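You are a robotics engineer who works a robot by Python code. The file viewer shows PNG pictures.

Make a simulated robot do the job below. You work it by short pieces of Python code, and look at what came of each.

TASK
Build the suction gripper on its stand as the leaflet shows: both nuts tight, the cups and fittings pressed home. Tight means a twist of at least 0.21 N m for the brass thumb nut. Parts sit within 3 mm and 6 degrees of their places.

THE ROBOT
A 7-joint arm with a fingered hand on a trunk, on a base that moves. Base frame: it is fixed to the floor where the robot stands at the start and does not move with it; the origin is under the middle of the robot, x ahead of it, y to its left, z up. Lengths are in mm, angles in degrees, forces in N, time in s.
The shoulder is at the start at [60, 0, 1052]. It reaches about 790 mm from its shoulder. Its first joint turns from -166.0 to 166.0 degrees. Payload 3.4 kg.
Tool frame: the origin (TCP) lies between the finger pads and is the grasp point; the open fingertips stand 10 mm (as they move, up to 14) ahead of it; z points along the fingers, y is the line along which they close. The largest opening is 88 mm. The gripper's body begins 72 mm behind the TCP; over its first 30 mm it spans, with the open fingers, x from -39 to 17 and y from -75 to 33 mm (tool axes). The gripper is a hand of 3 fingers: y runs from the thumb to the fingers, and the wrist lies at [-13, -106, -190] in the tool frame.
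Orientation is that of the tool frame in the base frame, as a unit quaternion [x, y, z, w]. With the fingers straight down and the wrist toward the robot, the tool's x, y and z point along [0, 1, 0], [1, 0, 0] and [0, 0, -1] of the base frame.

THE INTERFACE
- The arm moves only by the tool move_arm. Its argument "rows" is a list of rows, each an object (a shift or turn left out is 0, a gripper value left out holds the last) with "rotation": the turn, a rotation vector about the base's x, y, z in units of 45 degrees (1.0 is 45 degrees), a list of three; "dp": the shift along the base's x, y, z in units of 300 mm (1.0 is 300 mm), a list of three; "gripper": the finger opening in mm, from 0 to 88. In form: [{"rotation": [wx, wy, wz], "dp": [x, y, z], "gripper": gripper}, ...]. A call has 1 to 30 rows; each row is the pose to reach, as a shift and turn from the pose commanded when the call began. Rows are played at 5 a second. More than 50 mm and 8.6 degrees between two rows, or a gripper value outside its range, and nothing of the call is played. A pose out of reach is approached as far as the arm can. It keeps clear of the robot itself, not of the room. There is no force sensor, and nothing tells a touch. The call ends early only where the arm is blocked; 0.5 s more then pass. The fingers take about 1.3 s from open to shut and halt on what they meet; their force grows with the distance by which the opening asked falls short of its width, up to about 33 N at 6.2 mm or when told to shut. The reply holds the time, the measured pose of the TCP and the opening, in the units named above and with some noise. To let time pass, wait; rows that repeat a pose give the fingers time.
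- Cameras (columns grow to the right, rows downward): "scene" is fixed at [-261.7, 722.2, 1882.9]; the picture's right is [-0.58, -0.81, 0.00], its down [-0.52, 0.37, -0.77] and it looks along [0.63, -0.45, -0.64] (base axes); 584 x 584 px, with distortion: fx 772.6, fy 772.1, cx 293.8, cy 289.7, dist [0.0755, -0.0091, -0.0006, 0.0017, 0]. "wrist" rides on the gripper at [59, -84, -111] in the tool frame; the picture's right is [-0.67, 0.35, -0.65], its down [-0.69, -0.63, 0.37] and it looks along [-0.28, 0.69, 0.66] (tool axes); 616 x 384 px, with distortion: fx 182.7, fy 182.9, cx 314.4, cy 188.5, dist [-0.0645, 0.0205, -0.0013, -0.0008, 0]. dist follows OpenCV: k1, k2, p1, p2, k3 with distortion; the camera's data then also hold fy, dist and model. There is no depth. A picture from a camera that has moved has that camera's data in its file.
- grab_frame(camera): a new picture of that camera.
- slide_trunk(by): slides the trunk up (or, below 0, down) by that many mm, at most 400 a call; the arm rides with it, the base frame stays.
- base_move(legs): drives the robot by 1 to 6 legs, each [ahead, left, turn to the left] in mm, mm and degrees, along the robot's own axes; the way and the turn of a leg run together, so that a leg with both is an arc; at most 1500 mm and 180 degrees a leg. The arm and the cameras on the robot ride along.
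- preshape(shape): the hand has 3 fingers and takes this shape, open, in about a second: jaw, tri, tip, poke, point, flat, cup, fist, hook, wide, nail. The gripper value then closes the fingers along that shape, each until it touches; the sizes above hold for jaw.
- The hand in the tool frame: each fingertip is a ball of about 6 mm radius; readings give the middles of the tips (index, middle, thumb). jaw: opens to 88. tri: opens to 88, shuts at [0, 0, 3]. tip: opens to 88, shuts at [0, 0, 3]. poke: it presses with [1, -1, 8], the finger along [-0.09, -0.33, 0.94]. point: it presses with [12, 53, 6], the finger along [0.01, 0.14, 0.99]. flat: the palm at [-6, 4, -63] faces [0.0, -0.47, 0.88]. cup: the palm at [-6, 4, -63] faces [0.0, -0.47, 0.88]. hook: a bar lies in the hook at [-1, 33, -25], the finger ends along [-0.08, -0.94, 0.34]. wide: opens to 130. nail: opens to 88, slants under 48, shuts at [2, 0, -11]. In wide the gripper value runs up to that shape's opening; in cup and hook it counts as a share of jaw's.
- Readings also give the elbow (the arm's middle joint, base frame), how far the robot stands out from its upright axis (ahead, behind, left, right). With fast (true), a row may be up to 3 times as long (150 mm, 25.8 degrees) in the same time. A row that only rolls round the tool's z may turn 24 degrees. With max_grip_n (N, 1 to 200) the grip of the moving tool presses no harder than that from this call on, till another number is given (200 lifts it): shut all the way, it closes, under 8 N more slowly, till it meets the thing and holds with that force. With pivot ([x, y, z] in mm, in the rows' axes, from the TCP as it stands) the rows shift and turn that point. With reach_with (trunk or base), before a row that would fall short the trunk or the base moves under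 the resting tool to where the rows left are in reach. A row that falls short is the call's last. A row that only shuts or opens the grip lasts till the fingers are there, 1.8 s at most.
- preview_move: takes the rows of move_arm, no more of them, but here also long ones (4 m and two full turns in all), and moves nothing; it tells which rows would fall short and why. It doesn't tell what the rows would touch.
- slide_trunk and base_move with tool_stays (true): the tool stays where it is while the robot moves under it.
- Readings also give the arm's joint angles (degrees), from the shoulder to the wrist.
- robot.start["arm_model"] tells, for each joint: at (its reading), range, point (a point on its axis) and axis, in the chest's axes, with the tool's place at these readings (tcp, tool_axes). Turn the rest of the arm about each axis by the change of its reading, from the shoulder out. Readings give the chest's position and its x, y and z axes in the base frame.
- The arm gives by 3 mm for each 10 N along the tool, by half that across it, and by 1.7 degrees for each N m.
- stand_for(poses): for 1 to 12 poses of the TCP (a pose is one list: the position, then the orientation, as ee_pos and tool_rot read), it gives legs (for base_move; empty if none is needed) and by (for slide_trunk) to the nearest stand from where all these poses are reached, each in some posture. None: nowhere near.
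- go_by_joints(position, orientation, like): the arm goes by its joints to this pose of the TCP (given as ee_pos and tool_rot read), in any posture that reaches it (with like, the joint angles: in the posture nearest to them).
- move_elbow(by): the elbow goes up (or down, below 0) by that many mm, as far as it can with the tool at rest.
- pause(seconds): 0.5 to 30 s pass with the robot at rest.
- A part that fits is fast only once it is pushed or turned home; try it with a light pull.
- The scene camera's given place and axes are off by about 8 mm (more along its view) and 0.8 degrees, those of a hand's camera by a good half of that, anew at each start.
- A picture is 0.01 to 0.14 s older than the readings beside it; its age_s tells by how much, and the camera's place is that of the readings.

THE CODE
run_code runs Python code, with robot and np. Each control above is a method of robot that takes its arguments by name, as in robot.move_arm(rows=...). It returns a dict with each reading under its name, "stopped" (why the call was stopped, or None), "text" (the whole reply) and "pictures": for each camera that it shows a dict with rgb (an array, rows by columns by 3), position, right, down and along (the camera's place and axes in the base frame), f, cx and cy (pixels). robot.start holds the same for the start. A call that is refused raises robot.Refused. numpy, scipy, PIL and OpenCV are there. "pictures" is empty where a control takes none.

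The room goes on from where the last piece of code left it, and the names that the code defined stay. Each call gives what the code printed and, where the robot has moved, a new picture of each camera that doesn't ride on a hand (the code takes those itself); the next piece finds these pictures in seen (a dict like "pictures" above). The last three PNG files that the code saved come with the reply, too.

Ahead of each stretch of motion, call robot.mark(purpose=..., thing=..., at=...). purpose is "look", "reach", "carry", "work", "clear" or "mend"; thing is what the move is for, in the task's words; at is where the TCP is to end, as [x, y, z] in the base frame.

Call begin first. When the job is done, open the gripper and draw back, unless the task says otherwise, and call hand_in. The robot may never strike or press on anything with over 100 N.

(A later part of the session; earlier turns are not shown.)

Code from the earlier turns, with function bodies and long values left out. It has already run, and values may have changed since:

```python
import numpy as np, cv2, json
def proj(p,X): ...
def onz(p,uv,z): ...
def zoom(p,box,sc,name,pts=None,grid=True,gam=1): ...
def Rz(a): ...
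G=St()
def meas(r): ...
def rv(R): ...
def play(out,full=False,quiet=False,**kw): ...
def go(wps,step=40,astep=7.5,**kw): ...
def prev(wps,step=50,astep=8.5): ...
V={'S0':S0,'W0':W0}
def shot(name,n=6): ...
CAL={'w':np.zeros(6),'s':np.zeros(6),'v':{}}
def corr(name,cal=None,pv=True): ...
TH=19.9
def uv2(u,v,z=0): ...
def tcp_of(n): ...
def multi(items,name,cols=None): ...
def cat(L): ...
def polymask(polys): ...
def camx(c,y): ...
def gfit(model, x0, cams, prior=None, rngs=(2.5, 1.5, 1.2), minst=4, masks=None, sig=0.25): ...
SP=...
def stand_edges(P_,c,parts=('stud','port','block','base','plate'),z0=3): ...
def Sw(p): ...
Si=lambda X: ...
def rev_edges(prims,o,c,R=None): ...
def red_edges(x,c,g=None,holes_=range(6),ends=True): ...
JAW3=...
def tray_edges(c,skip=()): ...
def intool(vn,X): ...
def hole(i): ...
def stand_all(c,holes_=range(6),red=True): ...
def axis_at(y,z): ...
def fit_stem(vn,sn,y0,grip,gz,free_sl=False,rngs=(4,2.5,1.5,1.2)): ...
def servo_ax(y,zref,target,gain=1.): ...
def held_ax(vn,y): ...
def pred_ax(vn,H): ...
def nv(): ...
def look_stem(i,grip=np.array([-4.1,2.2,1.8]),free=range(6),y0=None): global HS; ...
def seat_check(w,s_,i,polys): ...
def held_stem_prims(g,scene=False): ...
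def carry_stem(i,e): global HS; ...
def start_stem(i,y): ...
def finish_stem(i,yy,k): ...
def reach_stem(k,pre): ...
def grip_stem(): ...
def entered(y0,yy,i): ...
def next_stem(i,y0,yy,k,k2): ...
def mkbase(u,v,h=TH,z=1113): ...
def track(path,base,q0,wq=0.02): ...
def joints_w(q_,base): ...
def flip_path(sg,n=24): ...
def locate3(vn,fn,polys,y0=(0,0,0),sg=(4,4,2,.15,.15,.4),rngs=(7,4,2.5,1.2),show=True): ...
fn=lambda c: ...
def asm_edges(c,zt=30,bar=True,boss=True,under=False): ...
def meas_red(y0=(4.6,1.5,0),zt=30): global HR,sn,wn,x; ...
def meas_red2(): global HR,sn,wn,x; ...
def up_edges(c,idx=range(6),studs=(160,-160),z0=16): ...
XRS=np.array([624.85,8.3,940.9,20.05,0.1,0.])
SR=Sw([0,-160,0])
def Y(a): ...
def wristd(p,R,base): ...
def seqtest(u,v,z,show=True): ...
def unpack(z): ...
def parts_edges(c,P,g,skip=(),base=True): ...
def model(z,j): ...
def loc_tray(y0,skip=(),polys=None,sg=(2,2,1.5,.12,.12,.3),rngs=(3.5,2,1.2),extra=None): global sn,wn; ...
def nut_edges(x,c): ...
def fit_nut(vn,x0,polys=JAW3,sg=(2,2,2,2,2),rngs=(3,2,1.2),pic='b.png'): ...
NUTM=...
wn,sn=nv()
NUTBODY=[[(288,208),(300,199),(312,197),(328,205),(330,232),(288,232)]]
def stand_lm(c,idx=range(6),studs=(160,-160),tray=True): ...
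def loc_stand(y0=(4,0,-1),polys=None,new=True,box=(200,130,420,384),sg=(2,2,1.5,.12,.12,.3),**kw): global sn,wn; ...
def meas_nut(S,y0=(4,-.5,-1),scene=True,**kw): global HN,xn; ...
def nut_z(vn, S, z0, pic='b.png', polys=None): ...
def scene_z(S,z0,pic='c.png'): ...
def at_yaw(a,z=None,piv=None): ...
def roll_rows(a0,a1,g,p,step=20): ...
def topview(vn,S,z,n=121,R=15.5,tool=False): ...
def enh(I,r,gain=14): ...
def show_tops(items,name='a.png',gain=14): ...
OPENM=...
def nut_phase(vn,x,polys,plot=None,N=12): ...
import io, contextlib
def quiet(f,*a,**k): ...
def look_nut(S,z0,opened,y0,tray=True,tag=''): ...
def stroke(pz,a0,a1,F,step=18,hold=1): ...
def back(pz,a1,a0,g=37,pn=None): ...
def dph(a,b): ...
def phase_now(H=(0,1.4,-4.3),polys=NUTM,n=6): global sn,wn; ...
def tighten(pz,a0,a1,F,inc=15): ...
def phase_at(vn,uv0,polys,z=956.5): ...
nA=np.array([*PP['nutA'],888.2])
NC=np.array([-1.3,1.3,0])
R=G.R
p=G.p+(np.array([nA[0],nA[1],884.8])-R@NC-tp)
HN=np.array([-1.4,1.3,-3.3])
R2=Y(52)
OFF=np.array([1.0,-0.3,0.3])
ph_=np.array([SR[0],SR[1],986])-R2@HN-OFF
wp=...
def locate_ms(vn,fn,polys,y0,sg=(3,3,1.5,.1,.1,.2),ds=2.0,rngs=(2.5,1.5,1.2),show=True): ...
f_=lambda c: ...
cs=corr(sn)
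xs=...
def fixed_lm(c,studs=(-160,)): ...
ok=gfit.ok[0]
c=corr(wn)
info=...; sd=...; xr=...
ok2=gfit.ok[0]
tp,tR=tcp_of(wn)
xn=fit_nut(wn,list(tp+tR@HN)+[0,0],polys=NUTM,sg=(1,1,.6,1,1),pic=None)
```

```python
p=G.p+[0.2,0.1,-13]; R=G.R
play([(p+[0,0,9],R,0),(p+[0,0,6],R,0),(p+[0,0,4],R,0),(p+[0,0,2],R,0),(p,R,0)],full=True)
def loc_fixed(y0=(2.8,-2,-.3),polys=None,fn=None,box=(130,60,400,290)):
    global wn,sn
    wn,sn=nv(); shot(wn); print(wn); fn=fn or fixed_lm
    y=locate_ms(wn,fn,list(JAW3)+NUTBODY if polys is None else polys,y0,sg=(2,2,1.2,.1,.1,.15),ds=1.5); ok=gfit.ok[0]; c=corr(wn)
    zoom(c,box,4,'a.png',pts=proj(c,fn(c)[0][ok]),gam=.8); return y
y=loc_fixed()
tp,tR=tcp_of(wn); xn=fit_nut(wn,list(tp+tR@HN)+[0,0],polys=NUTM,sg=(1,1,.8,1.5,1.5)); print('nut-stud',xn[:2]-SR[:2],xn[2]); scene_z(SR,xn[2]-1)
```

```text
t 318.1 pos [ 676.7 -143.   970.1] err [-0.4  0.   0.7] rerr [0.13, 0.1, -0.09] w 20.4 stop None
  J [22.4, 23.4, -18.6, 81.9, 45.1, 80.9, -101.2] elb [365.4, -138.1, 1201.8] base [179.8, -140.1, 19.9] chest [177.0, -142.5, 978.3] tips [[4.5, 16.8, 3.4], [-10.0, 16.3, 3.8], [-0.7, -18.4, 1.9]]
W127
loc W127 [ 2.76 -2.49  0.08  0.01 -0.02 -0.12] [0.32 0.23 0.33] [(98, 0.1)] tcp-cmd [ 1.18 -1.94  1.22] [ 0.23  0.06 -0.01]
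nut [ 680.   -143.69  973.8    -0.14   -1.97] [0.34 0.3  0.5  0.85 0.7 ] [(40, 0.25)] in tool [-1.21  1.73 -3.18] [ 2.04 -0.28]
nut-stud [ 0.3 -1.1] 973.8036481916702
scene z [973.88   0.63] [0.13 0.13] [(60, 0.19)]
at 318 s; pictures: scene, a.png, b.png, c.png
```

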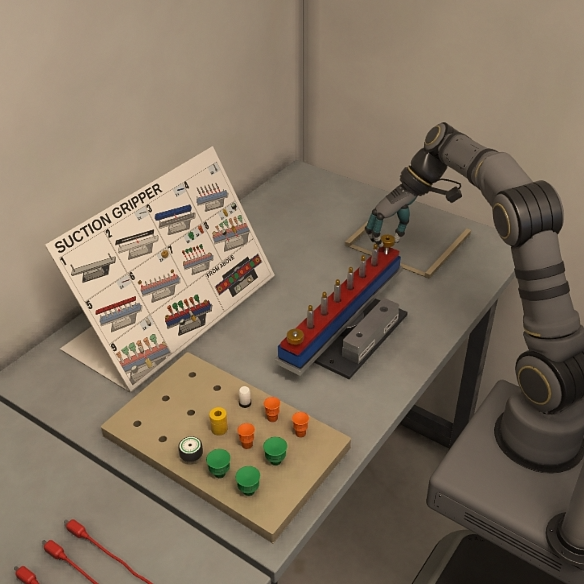

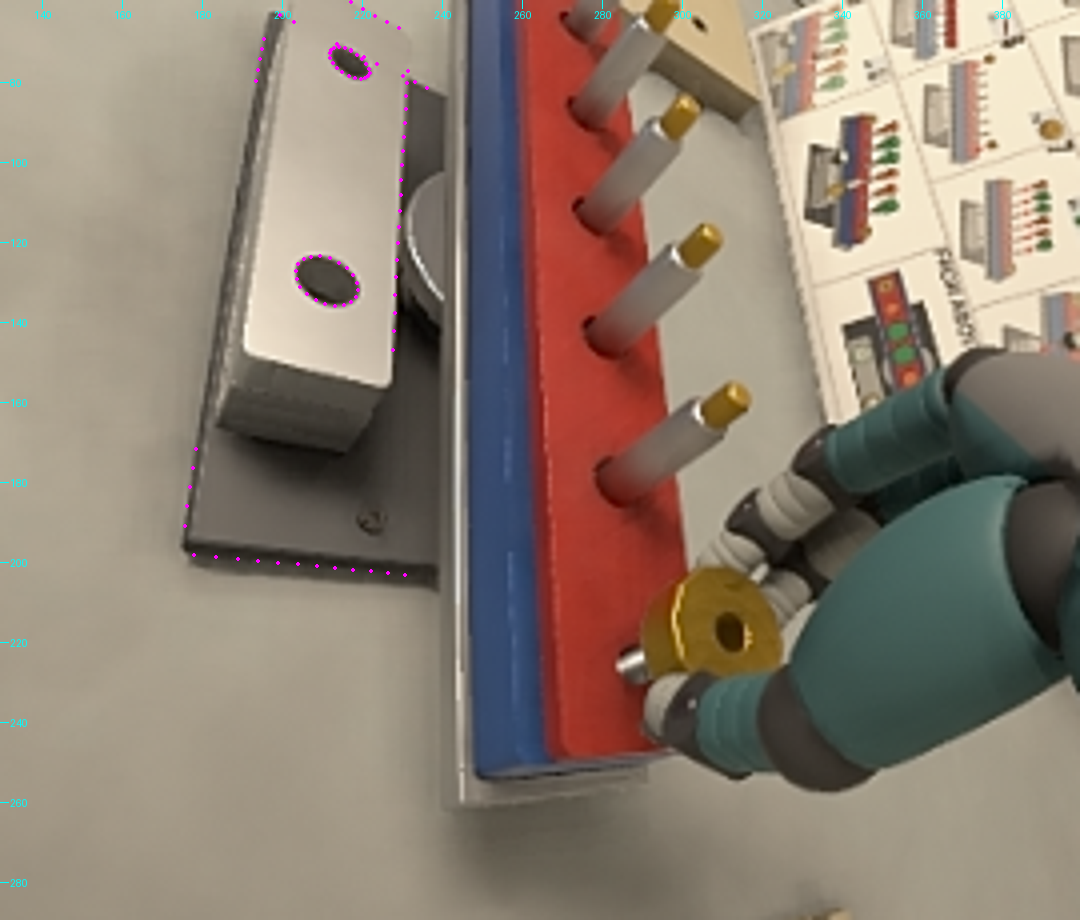

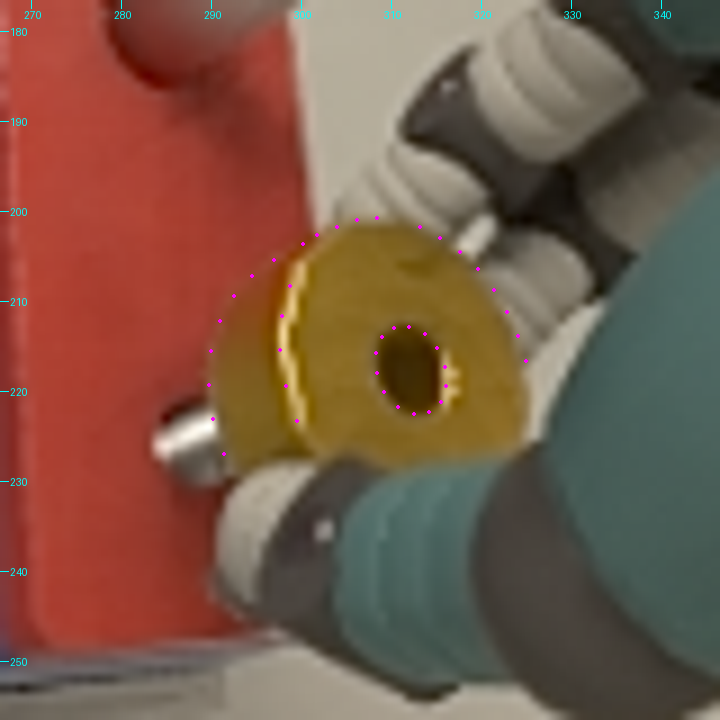

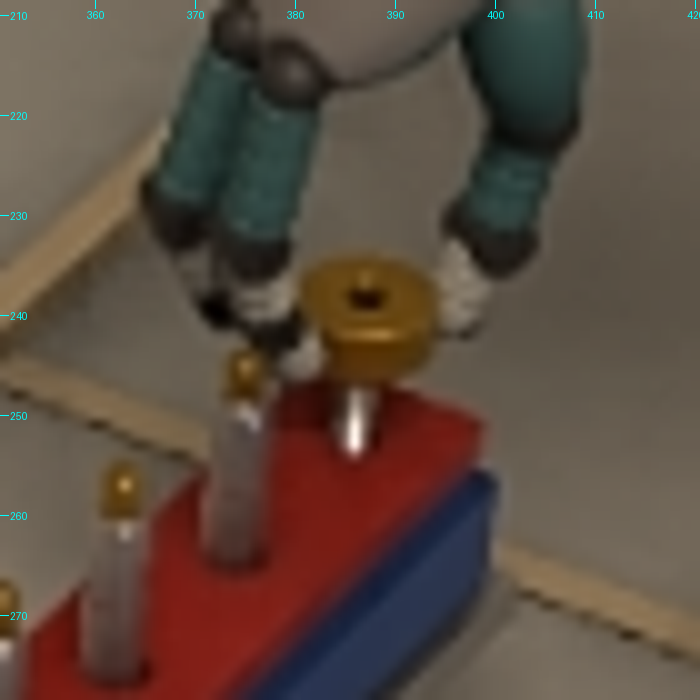

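```python
p=G.p+[-0.1,0.6,-7]; R=G.R
play([(p+[0,0,5],R,0),(p+[0,0,2.5],R,0),(p,R,0)],full=True)
y=loc_fixed()
xn=nut_z(wn,SR,tcp_of(wn)[0][2]+3.2)
it=intool(wn,xn[:3])
if it[2]>-4.3 and xn[2]<968.3:
    p=G.p+[0,0,-7.6]
    play([(p+[0,0,5],R,0),(p+[0,0,2.5],R,0),(p,R,0),(p,R,0)],full=True)
    y=loc_fixed(); xn=nut_z(wn,SR,tcp_of(wn)[0][2]+3.8); scene_z(SR,xn[2],pic=None); nut_phase(wn,xn,NUTM)
```

```text
t 319.1 pos [ 675.3 -143.1  964.4] err [-1.7 -0.7  2. ] rerr [0.13, 0.1, -0.09] w 20.4 stop None
  J [22.4, 23.5, -18.5, 83.0, 45.2, 79.9, -101.9] elb [367.3, -140.8, 1204.2] base [179.8, -140.1, 19.9] chest [177.0, -142.6, 978.3] tips [[4.5, 16.8, 3.4], [-10.0, 16.3, 3.8], [-0.7, -18.4, 1.9]]
W128
loc W128 [ 1.56 -2.38 -0.3   0.02 -0.01 -0.12] [0.31 0.22 0.31] [(98, 0.1)] tcp-cmd [ 0.34 -2.19  1.28] [ 0.21  0.02 -0.11]
nut on stud [ 0.16 -0.07] [965.74  -0.    -0.11] 0.26044052154760294 [(41, 0.27)] in tool [-1.73  2.6  -2.06]
t 319.9 pos [ 675.5 -143.2  958.2] err [-1.5 -0.8  3.4] rerr [0.23, -0.04, -0.09] w 20.5 stop None
  J [22.5, 23.6, -18.3, 84.0, 45.5, 79.0, -102.7] elb [367.3, -140.8, 1204.2] base [179.8, -140.1, 19.9] chest [177.0, -142.5, 978.4] tips [[4.5, 16.8, 3.4], [-10.0, 16.3, 3.8], [-0.7, -18.4, 1.9]]
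W129
loc W129 [ 1.55 -1.67 -0.73 -0.06  0.01 -0.15] [0.3  0.22 0.32] [(94, 0.1)] tcp-cmd [ 0.51 -1.59  2.78] [ 0.19 -0.08 -0.09]
nut on stud [ 0.06 -0.18] [960.73   0.19  -0.49] 0.2629886719080423 [(30, 0.26)] in tool [-1.7   1.83 -3.14]
scene z [960.59   0.53] [0.15 0.14] [(55, 0.23)]
phase W129: 7.9 amp 0.25 res 0.13 n 90
at 320 s; pictures: scene, a.png, b.png
```

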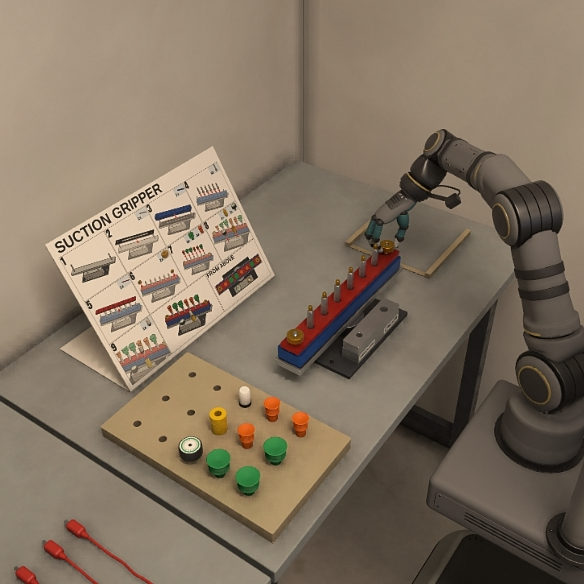

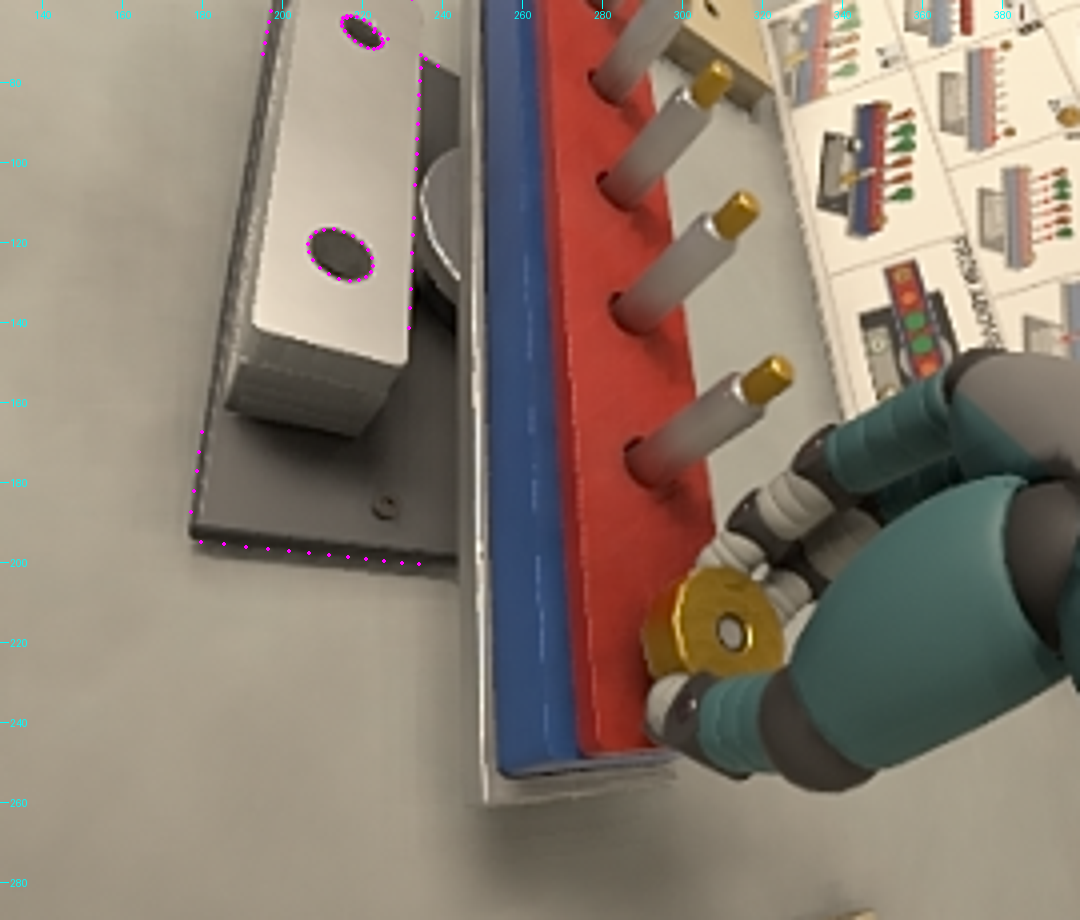

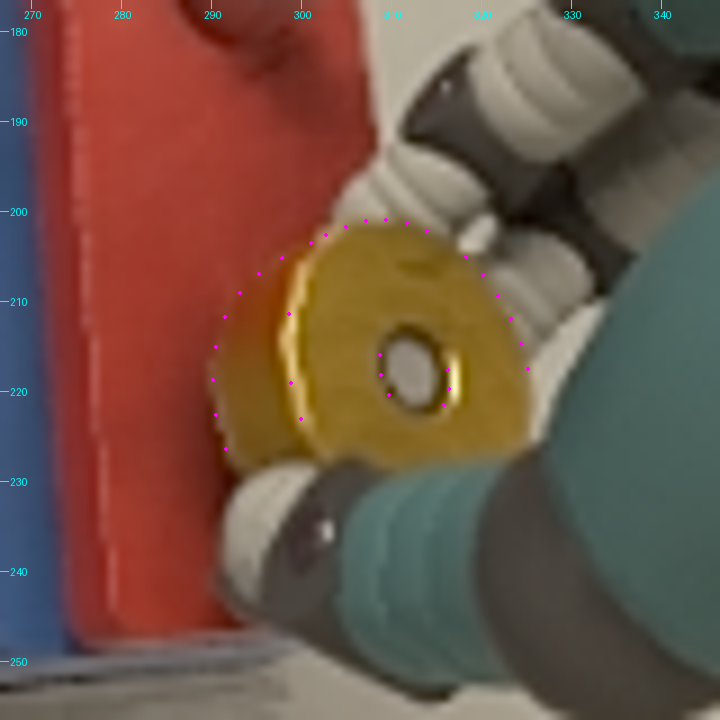

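```python
NT=np.array([-1.2,0.1,0]); PIV=G.p+G.R@NT; z=G.p[2]+0.5
robot.mark(purpose='work',thing='brass thumb nut',at=list(PIV))
A=np.linspace(52,-55,14)[1:]
prev([at_yaw(a,z)+(0,) for a in A])
play([at_yaw(a,z)+(0,) for a in A],full=True)
pe=phase_now(); w_end=wn
pz=np.array([PIV[0],PIV[1],z-1.0])
play([(G.p,G.R,37),(pz,Y(-47),37)]+roll_rows(-47,52,37,pz,21.7),quiet=True)
def look_R(z0):
    quiet(loc_fixed,y0=(2,-2,-.3)); x_=quiet(nut_z,wn,SR,z0,polys=OPENM); b=io.StringIO()
    with contextlib.redirect_stdout(b): ph=nut_phase(wn,x_,OPENM)
    zs=quiet(scene_z,SR,z0,pic=None); r=G.last; p_,R_=meas(r)
    print(f"open {wn} t {r['t']:.1f} z {x_[2]:.2f} scene {zs:.2f} intool {np.round(intool(wn,x_[:3]),1)} {b.getvalue().strip()} w {r['width']} err {np.round(p_-G.p,1)}")
    return x_[2],ph
zc,ph=look_R(960.5)
zoom(V[w_end],(200,130,420,384),4,'c.png',gam=.8)
```

```text
every row is in reach
fingertips at the last pose, as now bent (base frame): [[694.0, -147.0, 953.0], [685.0, -159.0, 954.0], [662.0, -132.0, 955.0]]
t 323.0 pos [ 677.9 -142.4  957.4] err [-0.9 -0.8  2.1] rerr [0.11, -0.2, -0.23] w 21.3 stop None
  J [-4.1, 4.2, -19.7, 108.6, -32.6, 42.3, 59.6] elb [284.9, -109.7, 1234.6] base [179.8, -140.1, 19.9] chest [176.6, -142.4, 978.3] tips [[4.5, 16.2, 3.6], [-9.4, 15.8, 4.0], [-0.7, -18.4, 1.9]]
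W130 t 323.0 intool [-0.9  1.4 -3.5] [(35, 0.19)] phase W130: 27.6 amp 0.18 res 0.07 n 96 w 21.3 err [-0.9 -0.8  2.1] rerr [ 0.1 -0.2 -0.2] camyaw -0.27 tips [[4.5, 16.2, 3.6], [-9.4, 15.8, 4.0], [-0.7, -18.4, 1.9]]
open W131 t 326.6 z 960.73 scene 960.19 intool [-1.2  1.4 -5.4] phase W131: 26.7 amp 0.19 res 0.09 n 100 w 37.3 err [-3.   0.7  1.3]
at 327 s; pictures: scene, a.png, b.png, c.png
```

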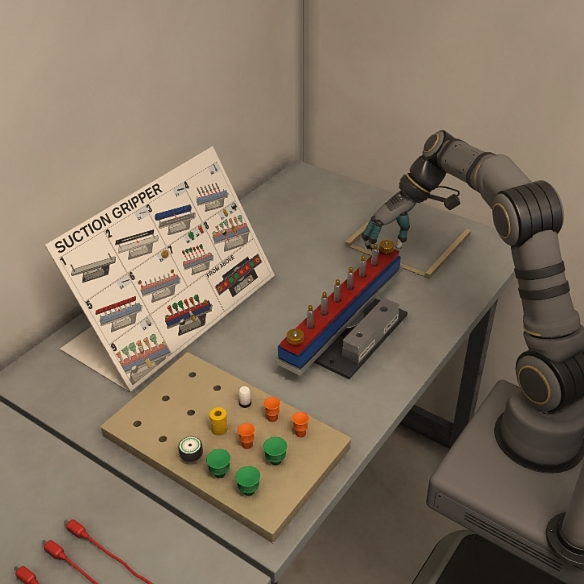

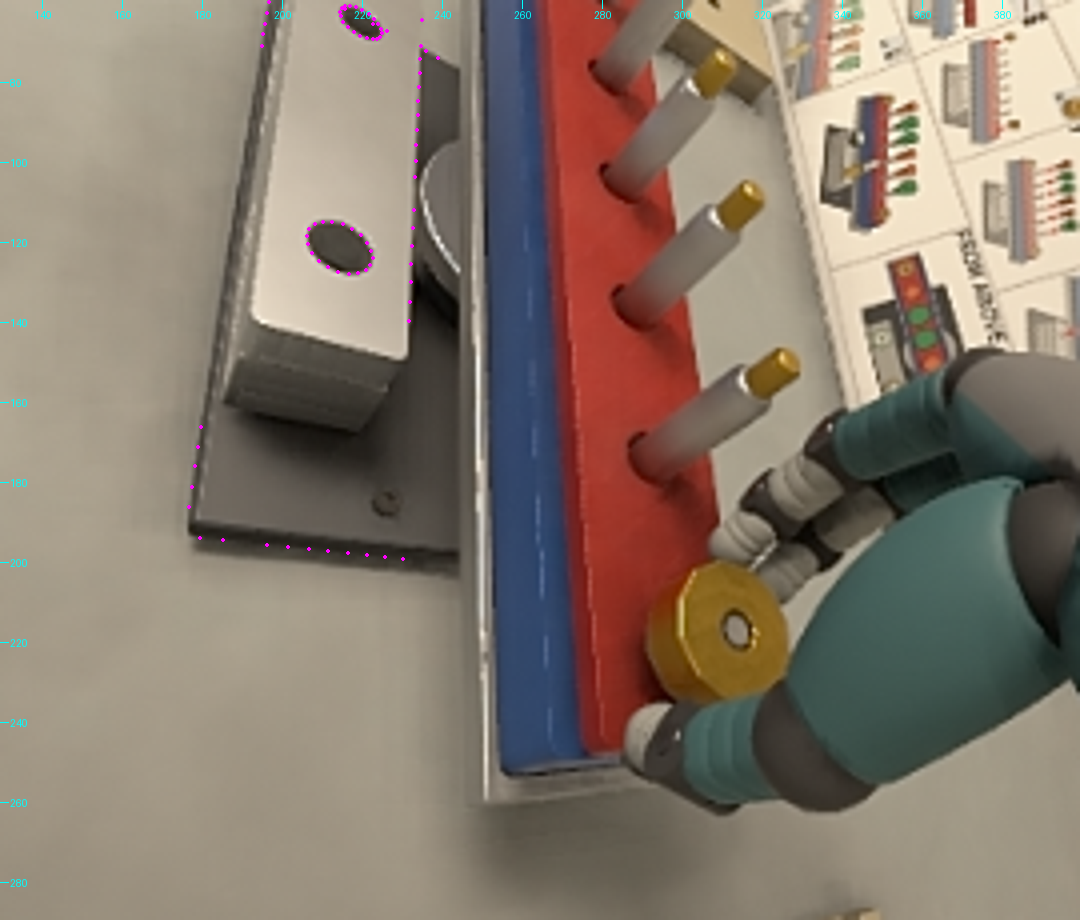

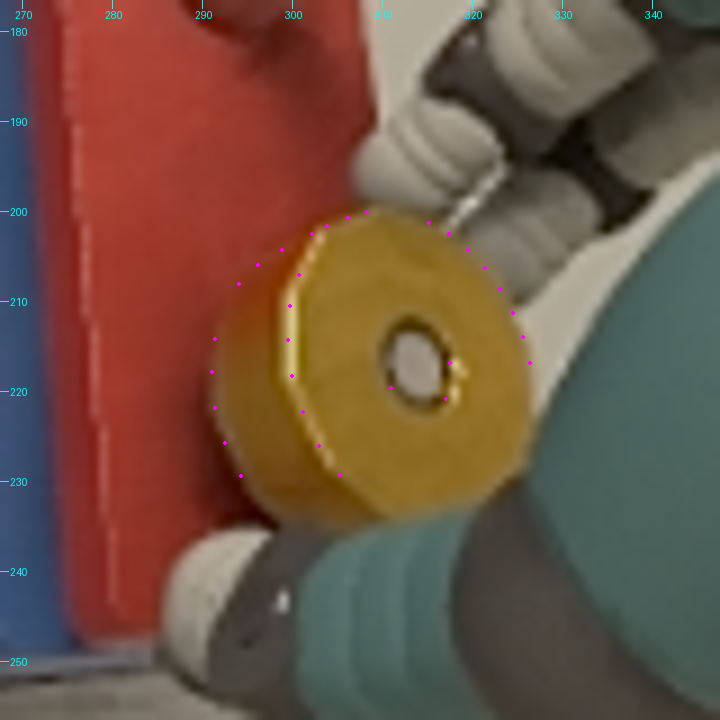

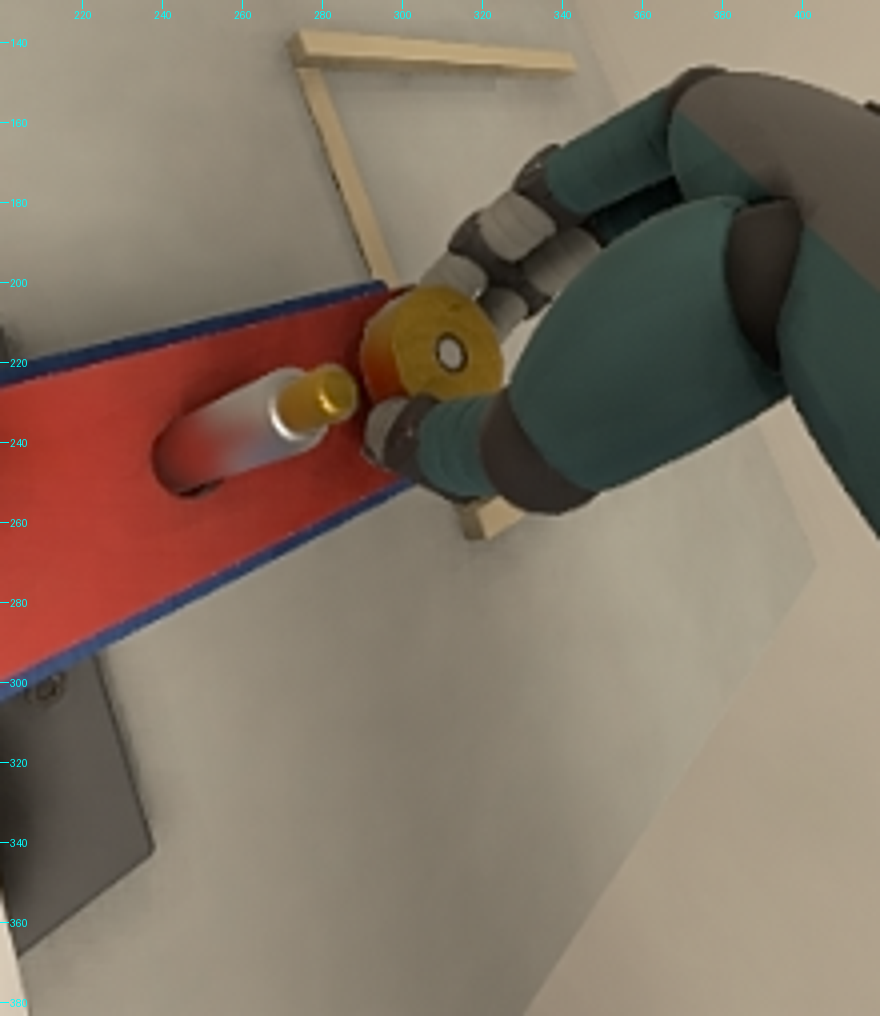

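```python
stalled=False
for k in range(10):
    stroke(pz,52,-55,12); pe=phase_now(); d=(pe-ph-13+15)%30-15
    pn_=pz+[0,0,-1.5] if k in(4,9) else None
    back(pz,-55,52,pn=pn_); pz=pz if pn_ is None else pn_
    z0_,p0_=zc,ph; zc,ph=look_R(zc-.35); print(f'   stroke {k+2}: deviation {d:.1f} dz {zc-z0_:.2f} dph {dph(p0_,ph):.1f}')
    if abs(dph(p0_,ph))<4 and abs(d)>9: stalled=True; break
print(stalled)
```

```text
W132 t 329.6 intool [-1.8  2.5 -5. ] [(33, 0.25)] phase W132: 8.3 amp 0.16 res 0.07 n 88 w 22.0 err [-0.4  1.   1. ] rerr [-0.2 -0.4  0.1] camyaw 0.09 tips [[5.9, 16.7, 2.6], [-9.8, 16.9, 2.9], [0.2, -17.4, 2.3]]
open W133 t 332.4 z 960.11 scene 960.07 intool [ 0.2  1.5 -5.4] phase W133: 10.0 amp 0.22 res 0.09 n 107 w 36.9 err [-1.9 -0.1  1.6]
   stroke 2: deviation -1.3 dz -0.62 dph 13.3
W134 t 335.0 intool [ 0.2  2.  -5.2] [(36, 0.21)] phase W134: 23.2 amp 0.19 res 0.07 n 93 w 21.6 err [0.  0.3 0.7] rerr [ 0.3  0.  -0.2] camyaw -0.13 tips [[6.0, 16.4, 2.9], [-9.3, 16.4, 3.3], [-0.3, -17.7, 2.6]]
open W135 t 337.8 z 959.78 scene 959.56 intool [-0.5  1.4 -5.5] phase W135: 22.0 amp 0.13 res 0.09 n 104 w 36.1 err [0.2 0.7 0.9]
   stroke 3: deviation 0.2 dz -0.33 dph 12.0
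W136 t 340.4 intool [-0.2  1.8 -5.2] [(37, 0.29)] phase W136: 11.7 amp 0.25 res 0.06 n 97 w 18.9 err [0.2 0.7 0.4] rerr [ 0.1 -0.2 -0.4] camyaw -0.30 tips [[5.3, 17.1, 3.6], [-9.8, 16.7, 3.7], [-0.4, -16.7, 3.8]]
open W137 t 343.4 z 959.72 scene 959.21 intool [-0.6  1.5 -4.1] phase W137: 9.8 amp 0.20 res 0.11 n 108 w 35.3 err [-1.4  1.7  2. ]
   stroke 4: deviation 6.7 dz -0.06 dph -12.2
W138 t 346.4 intool [-1.4  2.1 -4.4] [(34, 0.19)] phase W138: 23.2 amp 0.18 res 0.07 n 94 w 21.2 err [-1.2  2.3  0.9] rerr [ 0.2 -0.1 -0.2] camyaw -0.14 tips [[5.3, 16.7, 3.8], [-9.2, 16.7, 4.2], [0.0, -17.3, 2.3]]
open W139 t 349.6 z 959.04 scene 958.74 intool [-0.4  1.4 -4.1] phase W139: 21.5 amp 0.21 res 0.09 n 113 w 35.2 err [-1.3  1.   1.4]
   stroke 5: deviation 0.4 dz -0.67 dph 11.7
W140 t 352.2 intool [ 0.3  1.2 -4.9] [(37, 0.22)] phase W140: 5.5 amp 0.13 res 0.05 n 94 w 20.4 err [-1.3  0.7  1. ] rerr [ 0.  -0.3 -0.1] camyaw -0.31 tips [[5.0, 16.5, 4.4], [-8.2, 15.3, 2.8], [0.5, -17.7, 2.3]]
open W141 t 355.2 z 958.50 scene 958.45 intool [-0.2  1.3 -4.4] phase W141: 1.1 amp 0.17 res 0.07 n 108 w 37.3 err [-2.9  0.3  2.4]
   stroke 6: deviation 1.0 dz -0.55 dph 9.5
W142 t 358.3 intool [ 0.1  1.9 -5.2] [(39, 0.18)] phase W142: 22.1 amp 0.20 res 0.12 n 93 w 21.5 err [-1.9  0.8  1.8] rerr [ 0.2 -0.1 -0.2] camyaw -0.20 tips [[4.6, 17.8, 3.1], [-9.1, 16.3, 3.1], [-1.0, -16.3, 1.8]]
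open W143 t 361.0 z 958.06 scene 958.20 intool [-0.3  1.6 -4.9] phase W143: 20.5 amp 0.14 res 0.12 n 108 w 35.9 err [-1.2  0.7  1.3]
   stroke 7: deviation 8.0 dz -0.43 dph -10.5
W144 t 363.6 intool [-1.2  2.3 -4.7] [(40, 0.29)] phase W144: 5.3 amp 0.14 res 0.08 n 92 w 21.5 err [-0.9  1.3  0.1] rerr [ 0.2 -0.1  0. ] camyaw 0.08 tips [[6.7, 16.3, 3.1], [-10.5, 17.1, 3.2], [1.1, -17.8, 1.9]]
open W145 t 366.4 z 957.65 scene 957.68 intool [-0.2  1.7 -4.3] phase W145: 6.8 amp 0.13 res 0.08 n 111 w 35.5 err [-0.8  1.6  1.8]
   stroke 8: deviation 1.7 dz -0.42 dph -13.8
W146 t 369.0 intool [ 0.1  2.  -4.3] [(36, 0.28)] phase W146: 20.0 amp 0.22 res 0.10 n 86 w 20.0 err [-0.8  1.4  1.4] rerr [-0.  -0.4 -0.1] camyaw -0.07 tips [[6.5, 15.7, 4.2], [-8.4, 16.4, 2.9], [-0.9, -18.0, 2.3]]
open W147 t 371.8 z 957.63 scene 957.41 intool [ 0.2  1.4 -4.6] phase W147: 20.7 amp 0.19 res 0.09 n 100 w 36.8 err [-0.4  1.4  1.3]
   stroke 9: deviation 0.2 dz -0.02 dph 14.0
W148 t 374.4 intool [ 0.   2.  -5.3] [(37, 0.21)] phase W148: 11.0 amp 0.18 res 0.08 n 90 w 21.9 err [-2.1 -0.1 -0. ] rerr [ 0.3 -0.2 -0.2] camyaw -0.18 tips [[6.5, 17.4, 3.0], [-9.5, 16.0, 2.6], [-0.4, -17.3, 1.7]]
open W149 t 377.4 z 957.11 scene 957.09 intool [-0.9  1.1 -4.3] phase W149: 9.4 amp 0.12 res 0.10 n 104 w 36.5 err [-1.9 -0.   0.5]
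   stroke 10: deviation 7.3 dz -0.52 dph -11.3
W150 t 380.0 intool [-1.5  2.  -3.9] [(35, 0.25)] phase W150: 22.5 amp 0.20 res 0.06 n 90 w 21.1 err [-0.6  1.5  0.7] rerr [ 0.  -0.5 -0.2] camyaw -0.21 tips [[5.1, 17.0, 4.2], [-10.6, 17.0, 2.7], [-0.1, -17.4, 2.5]]
open W151 t 383.1 z 956.66 scene 956.74 intool [-0.1  1.5 -4.8] phase W151: 21.0 amp 0.20 res 0.08 n 101 w 36.5 err [-1.4  0.3  1.2]
   stroke 11: deviation 0.1 dz -0.44 dph 11.6
False
at 383 s; pictures: scene, a.png, b.png
```

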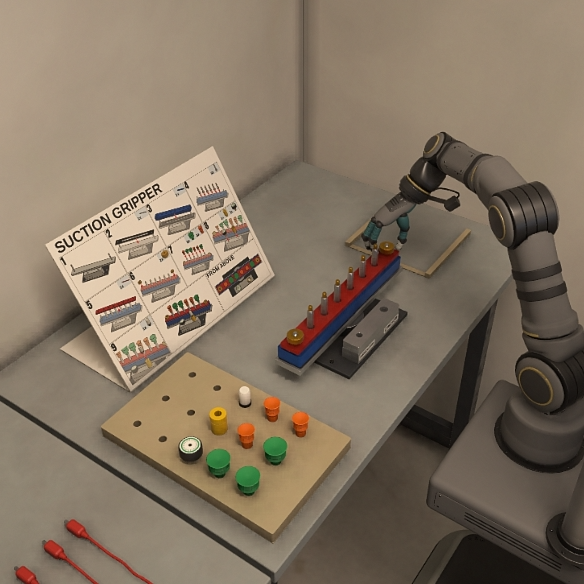

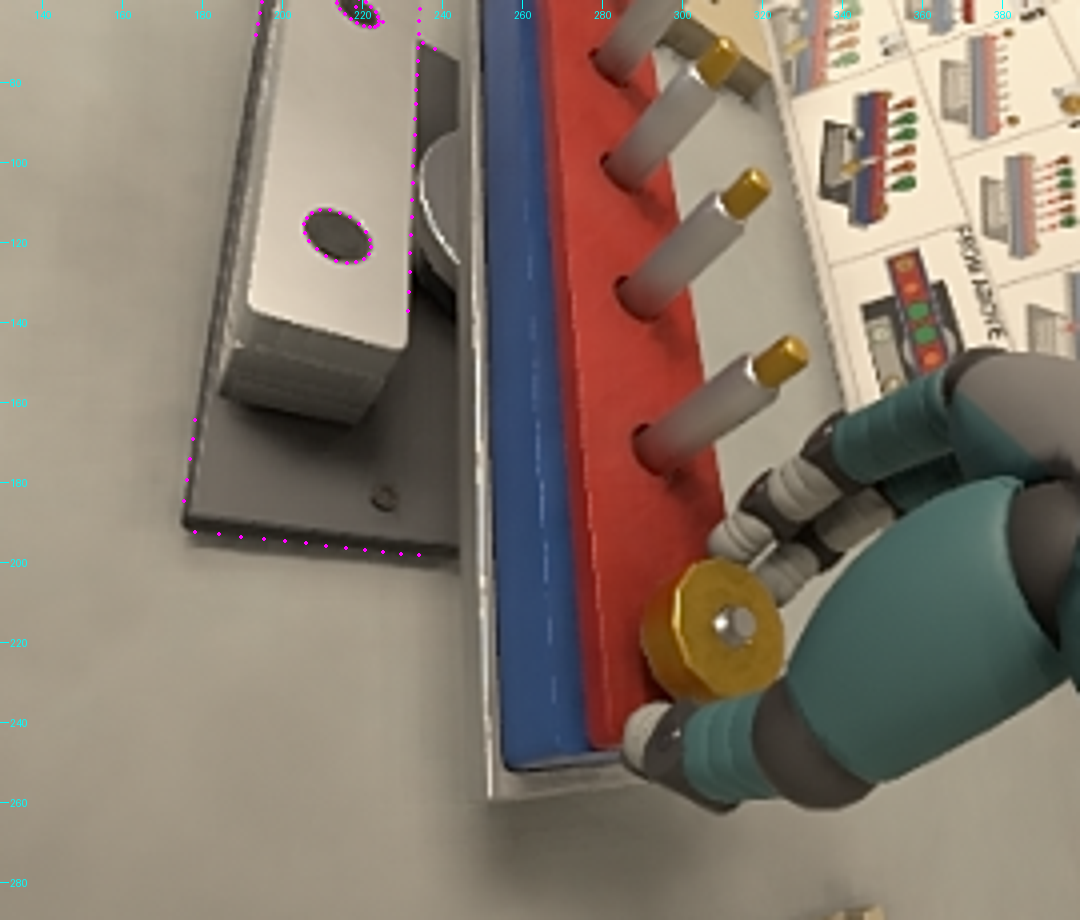

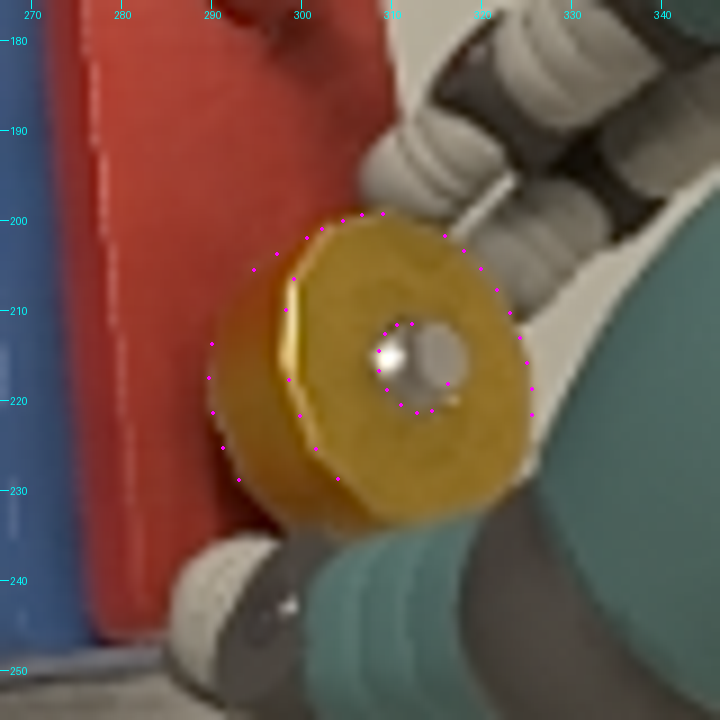

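```python
for k in range(4):
    stroke(pz,52,-55,12); pe=phase_now(); d=(pe-ph-13+15)%30-15
    back(pz,-55,52)
    z0_,p0_=zc,ph; zc,ph=look_R(zc-.35); dd=(ph-p0_)%30; print(f'   deviation {d:.1f} dz {zc-z0_:.2f} dph {dd:.1f}')
    if not 8.5<dd<21: print('lagging'); break
```

```text
W152 t 385.8 intool [ 0.5  1.8 -5.6] [(26, 0.38)] phase W152: 14.6 amp 0.09 res 0.09 n 60 w 13.7 err [1.  2.3 1.1] rerr [ 0.2 -0.7  0.1] camyaw 0.15 tips [[5.5, 10.8, 3.6], [-9.2, 14.6, 2.7], [1.8, -13.4, 2.1]]
open W153 t 388.7 z 956.31 scene 956.36 intool [-0.2  0.7 -4.8] phase W153: 18.7 amp 0.17 res 0.12 n 100 w 37.3 err [-1.   1.5  0.8]
   deviation 10.6 dz -0.35 dph 27.7
lagging
at 389 s; pictures: scene, a.png, b.png
```

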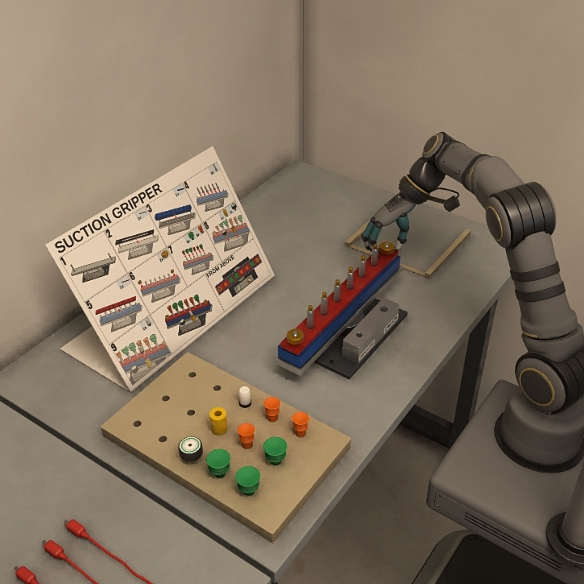

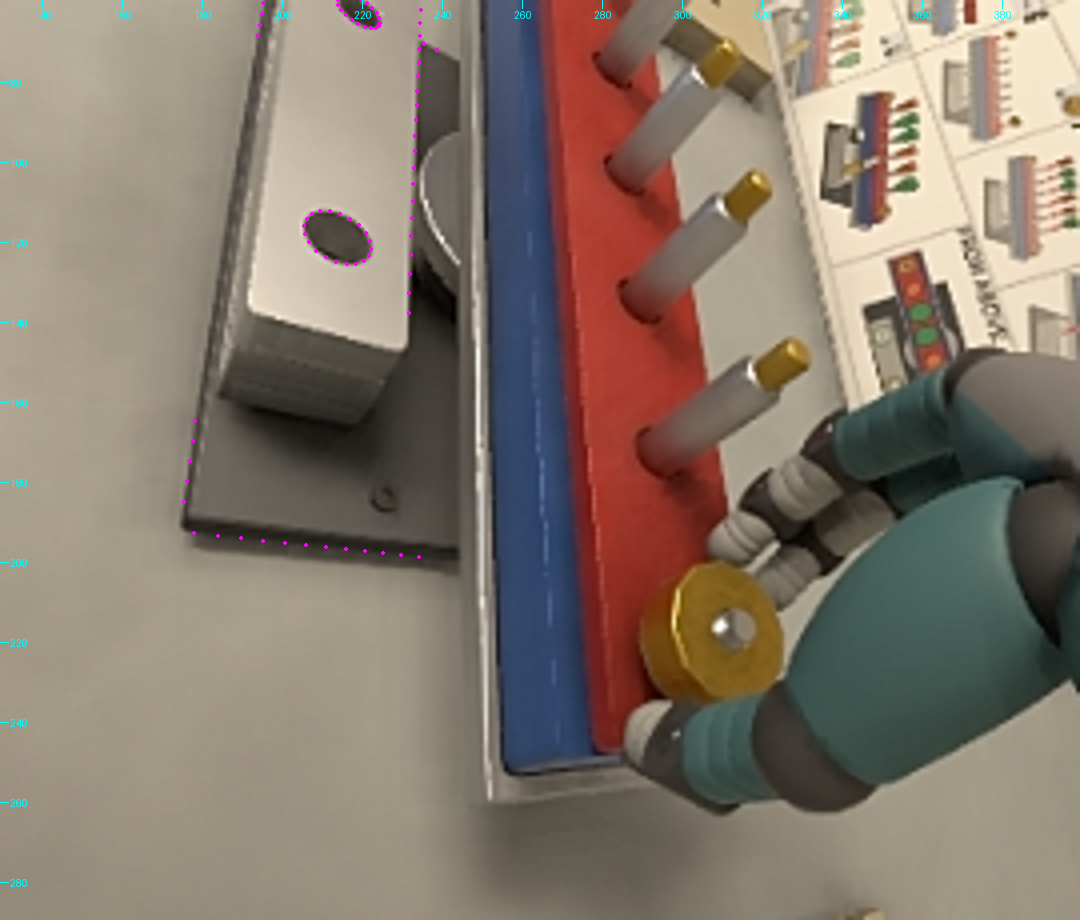

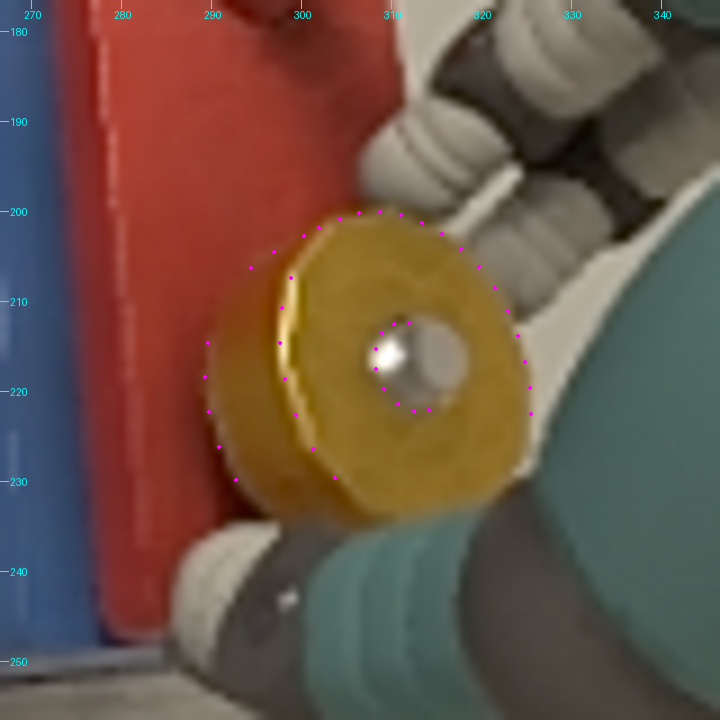

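```python
pz=pz+[-0.4,0.1,1.0]
play([(pz,Y(52),30),(pz,Y(52),0),(pz,Y(52),0),(pz,Y(52),0)],quiet=True,max_grip_n=30)
ph=phase_now(); w0=wn; a=52
def camyaw():
    tp,tR=tcp_of(wn); return rv(tR@G.R.T)[2]
base_=camyaw(); seqv=[wn]
for b in (40,30,20):
    play(roll_rows(a,b,0,pz,6),quiet=True); a=b
    ph=phase_now(); seqv.append(wn); tips=np.array(G.last['fingertips'])
    if camyaw()-base_>0.65 or G.last['width']<14.5: break
multi([(V[k],(265,175,355,265),4,None,.75) for k in ['W152']+seqv],'a.png',3)
```

```text
W154 t 390.7 intool [-0.7  0.5 -3.9] [(34, 0.22)] phase W154: 16.5 amp 0.24 res 0.07 n 89 w 17.7 err [-0.9  1.4 -0.3] rerr [ 0.2  0.1 -0.3] camyaw -0.18 tips [[7.0, 14.1, 3.0], [-11.5, 12.9, 3.1], [-0.9, -19.1, 2.3]]
W155 t 391.6 intool [-0.2  0.  -4.6] [(37, 0.31)] phase W155: 10.2 amp 0.18 res 0.07 n 93 w 17.7 err [-0.5  1.1 -0.3] rerr [ 0.3 -0.1 -0.2] camyaw -0.15 tips [[7.0, 14.1, 3.0], [-9.5, 13.6, 3.3], [-1.2, -18.4, 1.8]]
W156 t 392.5 intool [ 0.7  0.2 -4.3] [(39, 0.21)] phase W156: 26.2 amp 0.27 res 0.07 n 100 w 17.5 err [ 0.5 -0.8  2.6] rerr [ 0.1 -0.3 -0. ] camyaw -0.11 tips [[7.1, 15.1, 2.8], [-8.8, 13.7, 2.8], [0.7, -18.0, 1.3]]
W157 t 393.3 intool [ 1.3  0.2 -4.2] [(37, 0.21)] phase W157: 9.3 amp 0.19 res 0.07 n 98 w 17.5 err [1.1 0.1 2.1] rerr [-0.1 -0.2 -0.1] camyaw -0.16 tips [[4.5, 15.7, 3.1], [-8.7, 12.4, 3.2], [4.3, -17.5, 2.1]]
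at 393 s; pictures: scene, a.png
```

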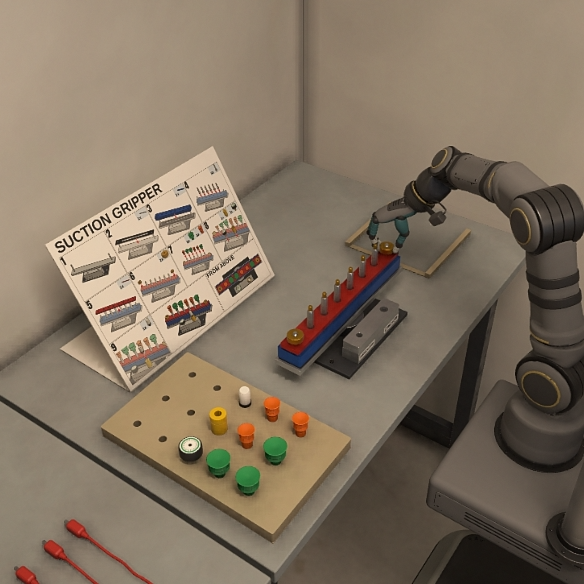

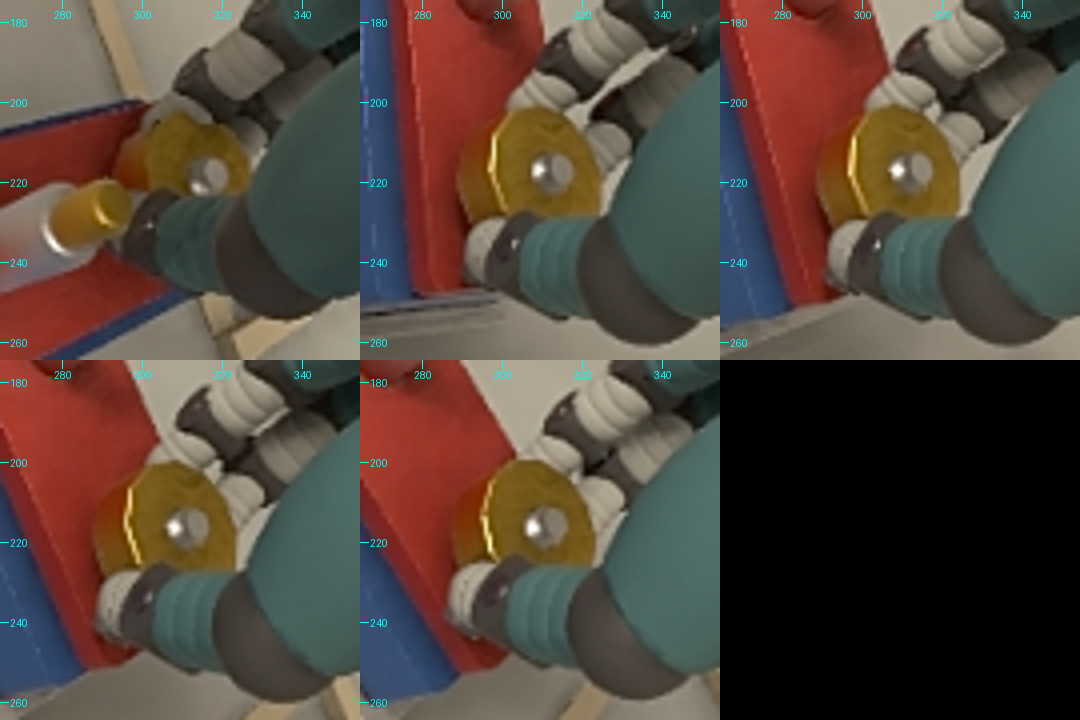

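```python
seqv=[]
for b in (2,-17,-36,-55):
    play(roll_rows(a,b,0,pz,10),quiet=True,max_grip_n=14); a=b
    ph=phase_now(); seqv.append(wn); tips=np.array(G.last['fingertips'])
    if camyaw()-base_>0.5 or G.last['width']<14.5 or abs(tips[2,0])>5: break
multi([(V[k],(265,175,355,265),4,None,.75) for k in seqv],'a.png',4)
```

```text
W158 t 394.2 intool [ 0.4  0.1 -4.2] [(36, 0.28)] phase W158: 22.6 amp 0.18 res 0.06 n 91 w 18.2 err [ 0.1 -0.5  1.4] rerr [ 0.1 -0.3  0.1] camyaw 0.09 tips [[6.1, 14.7, 2.9], [-10.5, 13.0, 3.9], [1.7, -18.2, 2.0]]
W159 t 395.1 intool [ 0.6  0.2 -4.4] [(33, 0.2)] phase W159: 4.4 amp 0.13 res 0.06 n 81 w 20.7 err [-0.2 -0.8  1.3] rerr [-0.1 -0.2 -0.1] camyaw -0.14 tips [[6.3, 16.2, 2.7], [-9.3, 14.1, 2.4], [-0.1, -18.7, 1.1]]
W160 t 396.0 intool [ 0.5  0.3 -4.2] [(37, 0.22)] phase W160: 20.6 amp 0.07 res 0.08 n 95 w 20.7 err [-0.4 -1.   1.4] rerr [0.2 0.1 0. ] camyaw -0.13 tips [[6.3, 16.2, 2.7], [-9.3, 14.1, 2.4], [-0.1, -18.7, 1.1]]
W161 t 396.9 intool [ 0.9  0.  -4.7] [(34, 0.23)] phase W161: 0.3 amp 0.08 res 0.10 n 92 w 20.7 err [-0.1 -0.5  1.5] rerr [ 0.4 -0.2 -0. ] camyaw -0.04 tips [[6.3, 16.2, 2.7], [-9.3, 14.1, 2.4], [-0.1, -18.7, 1.1]]
at 397 s; pictures: scene, a.png
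```

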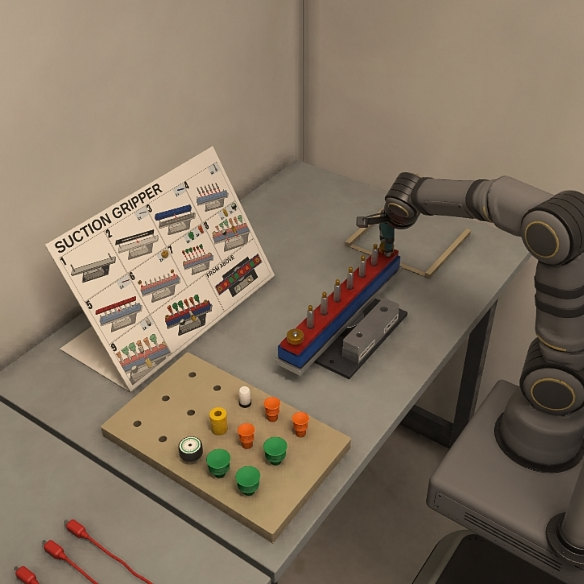

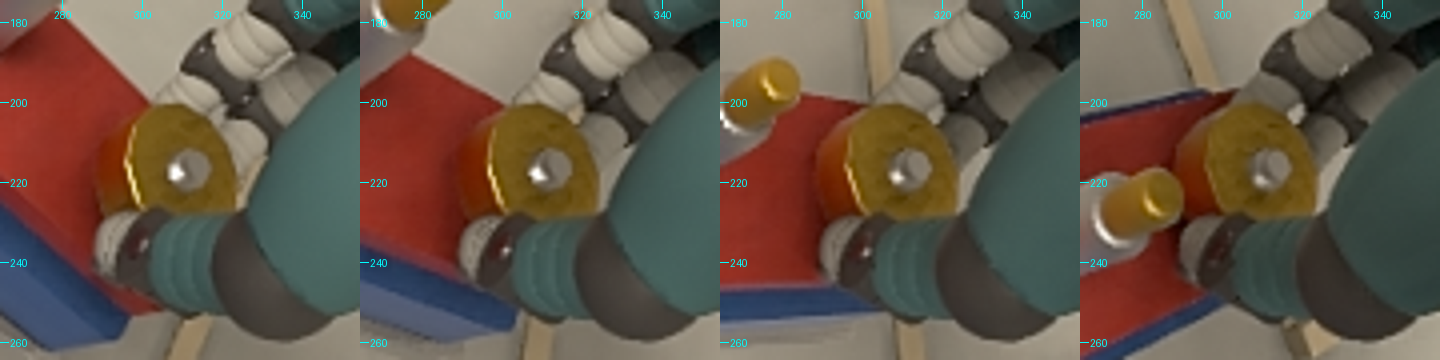

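```python
back(pz,-55,52); zc,ph=look_R(zc-.35)
for k in range(4):
    stroke(pz,52,-55,12); pe=phase_now(); d=(pe-ph-13+15)%30-15; we=wn
    back(pz,-55,52)
    z0_,p0_=zc,ph; zc,ph=look_R(zc-.3); dd=(ph-p0_)%30; print(f'   deviation {d:.1f} dz {zc-z0_:.2f} dph {dd:.1f}')
    if not 8.5<dd<21: print('lagging'); break
zoom(V[we],(265,175,355,265),6,'c.png',gam=.75)
```

```text
open W162 t 399.7 z 956.01 scene 956.18 intool [-0.3  0.9 -3.2] phase W162: 0.1 amp 0.16 res 0.07 n 109 w 38.0 err [0.1 1.2 1.2]
W163 t 402.3 intool [-0.3  1.9 -4. ] [(33, 0.28)] phase W163: 29.0 amp 0.26 res 0.08 n 82 w 22.4 err [0.  0.9 0.7] rerr [ 0.  -0.3  0. ] camyaw -0.04 tips [[4.9, 16.9, 2.2], [-9.7, 16.1, 2.8], [-1.9, -17.0, 2.2]]
open W164 t 405.1 z 955.75 scene 955.86 intool [-0.8  1.4 -2.2] phase W164: 27.2 amp 0.14 res 0.08 n 112 w 36.2 err [-0.3  1.   1.7]
   deviation -14.1 dz -0.26 dph 27.1
lagging
at 405 s; pictures: scene, a.png, b.png, c.png
```

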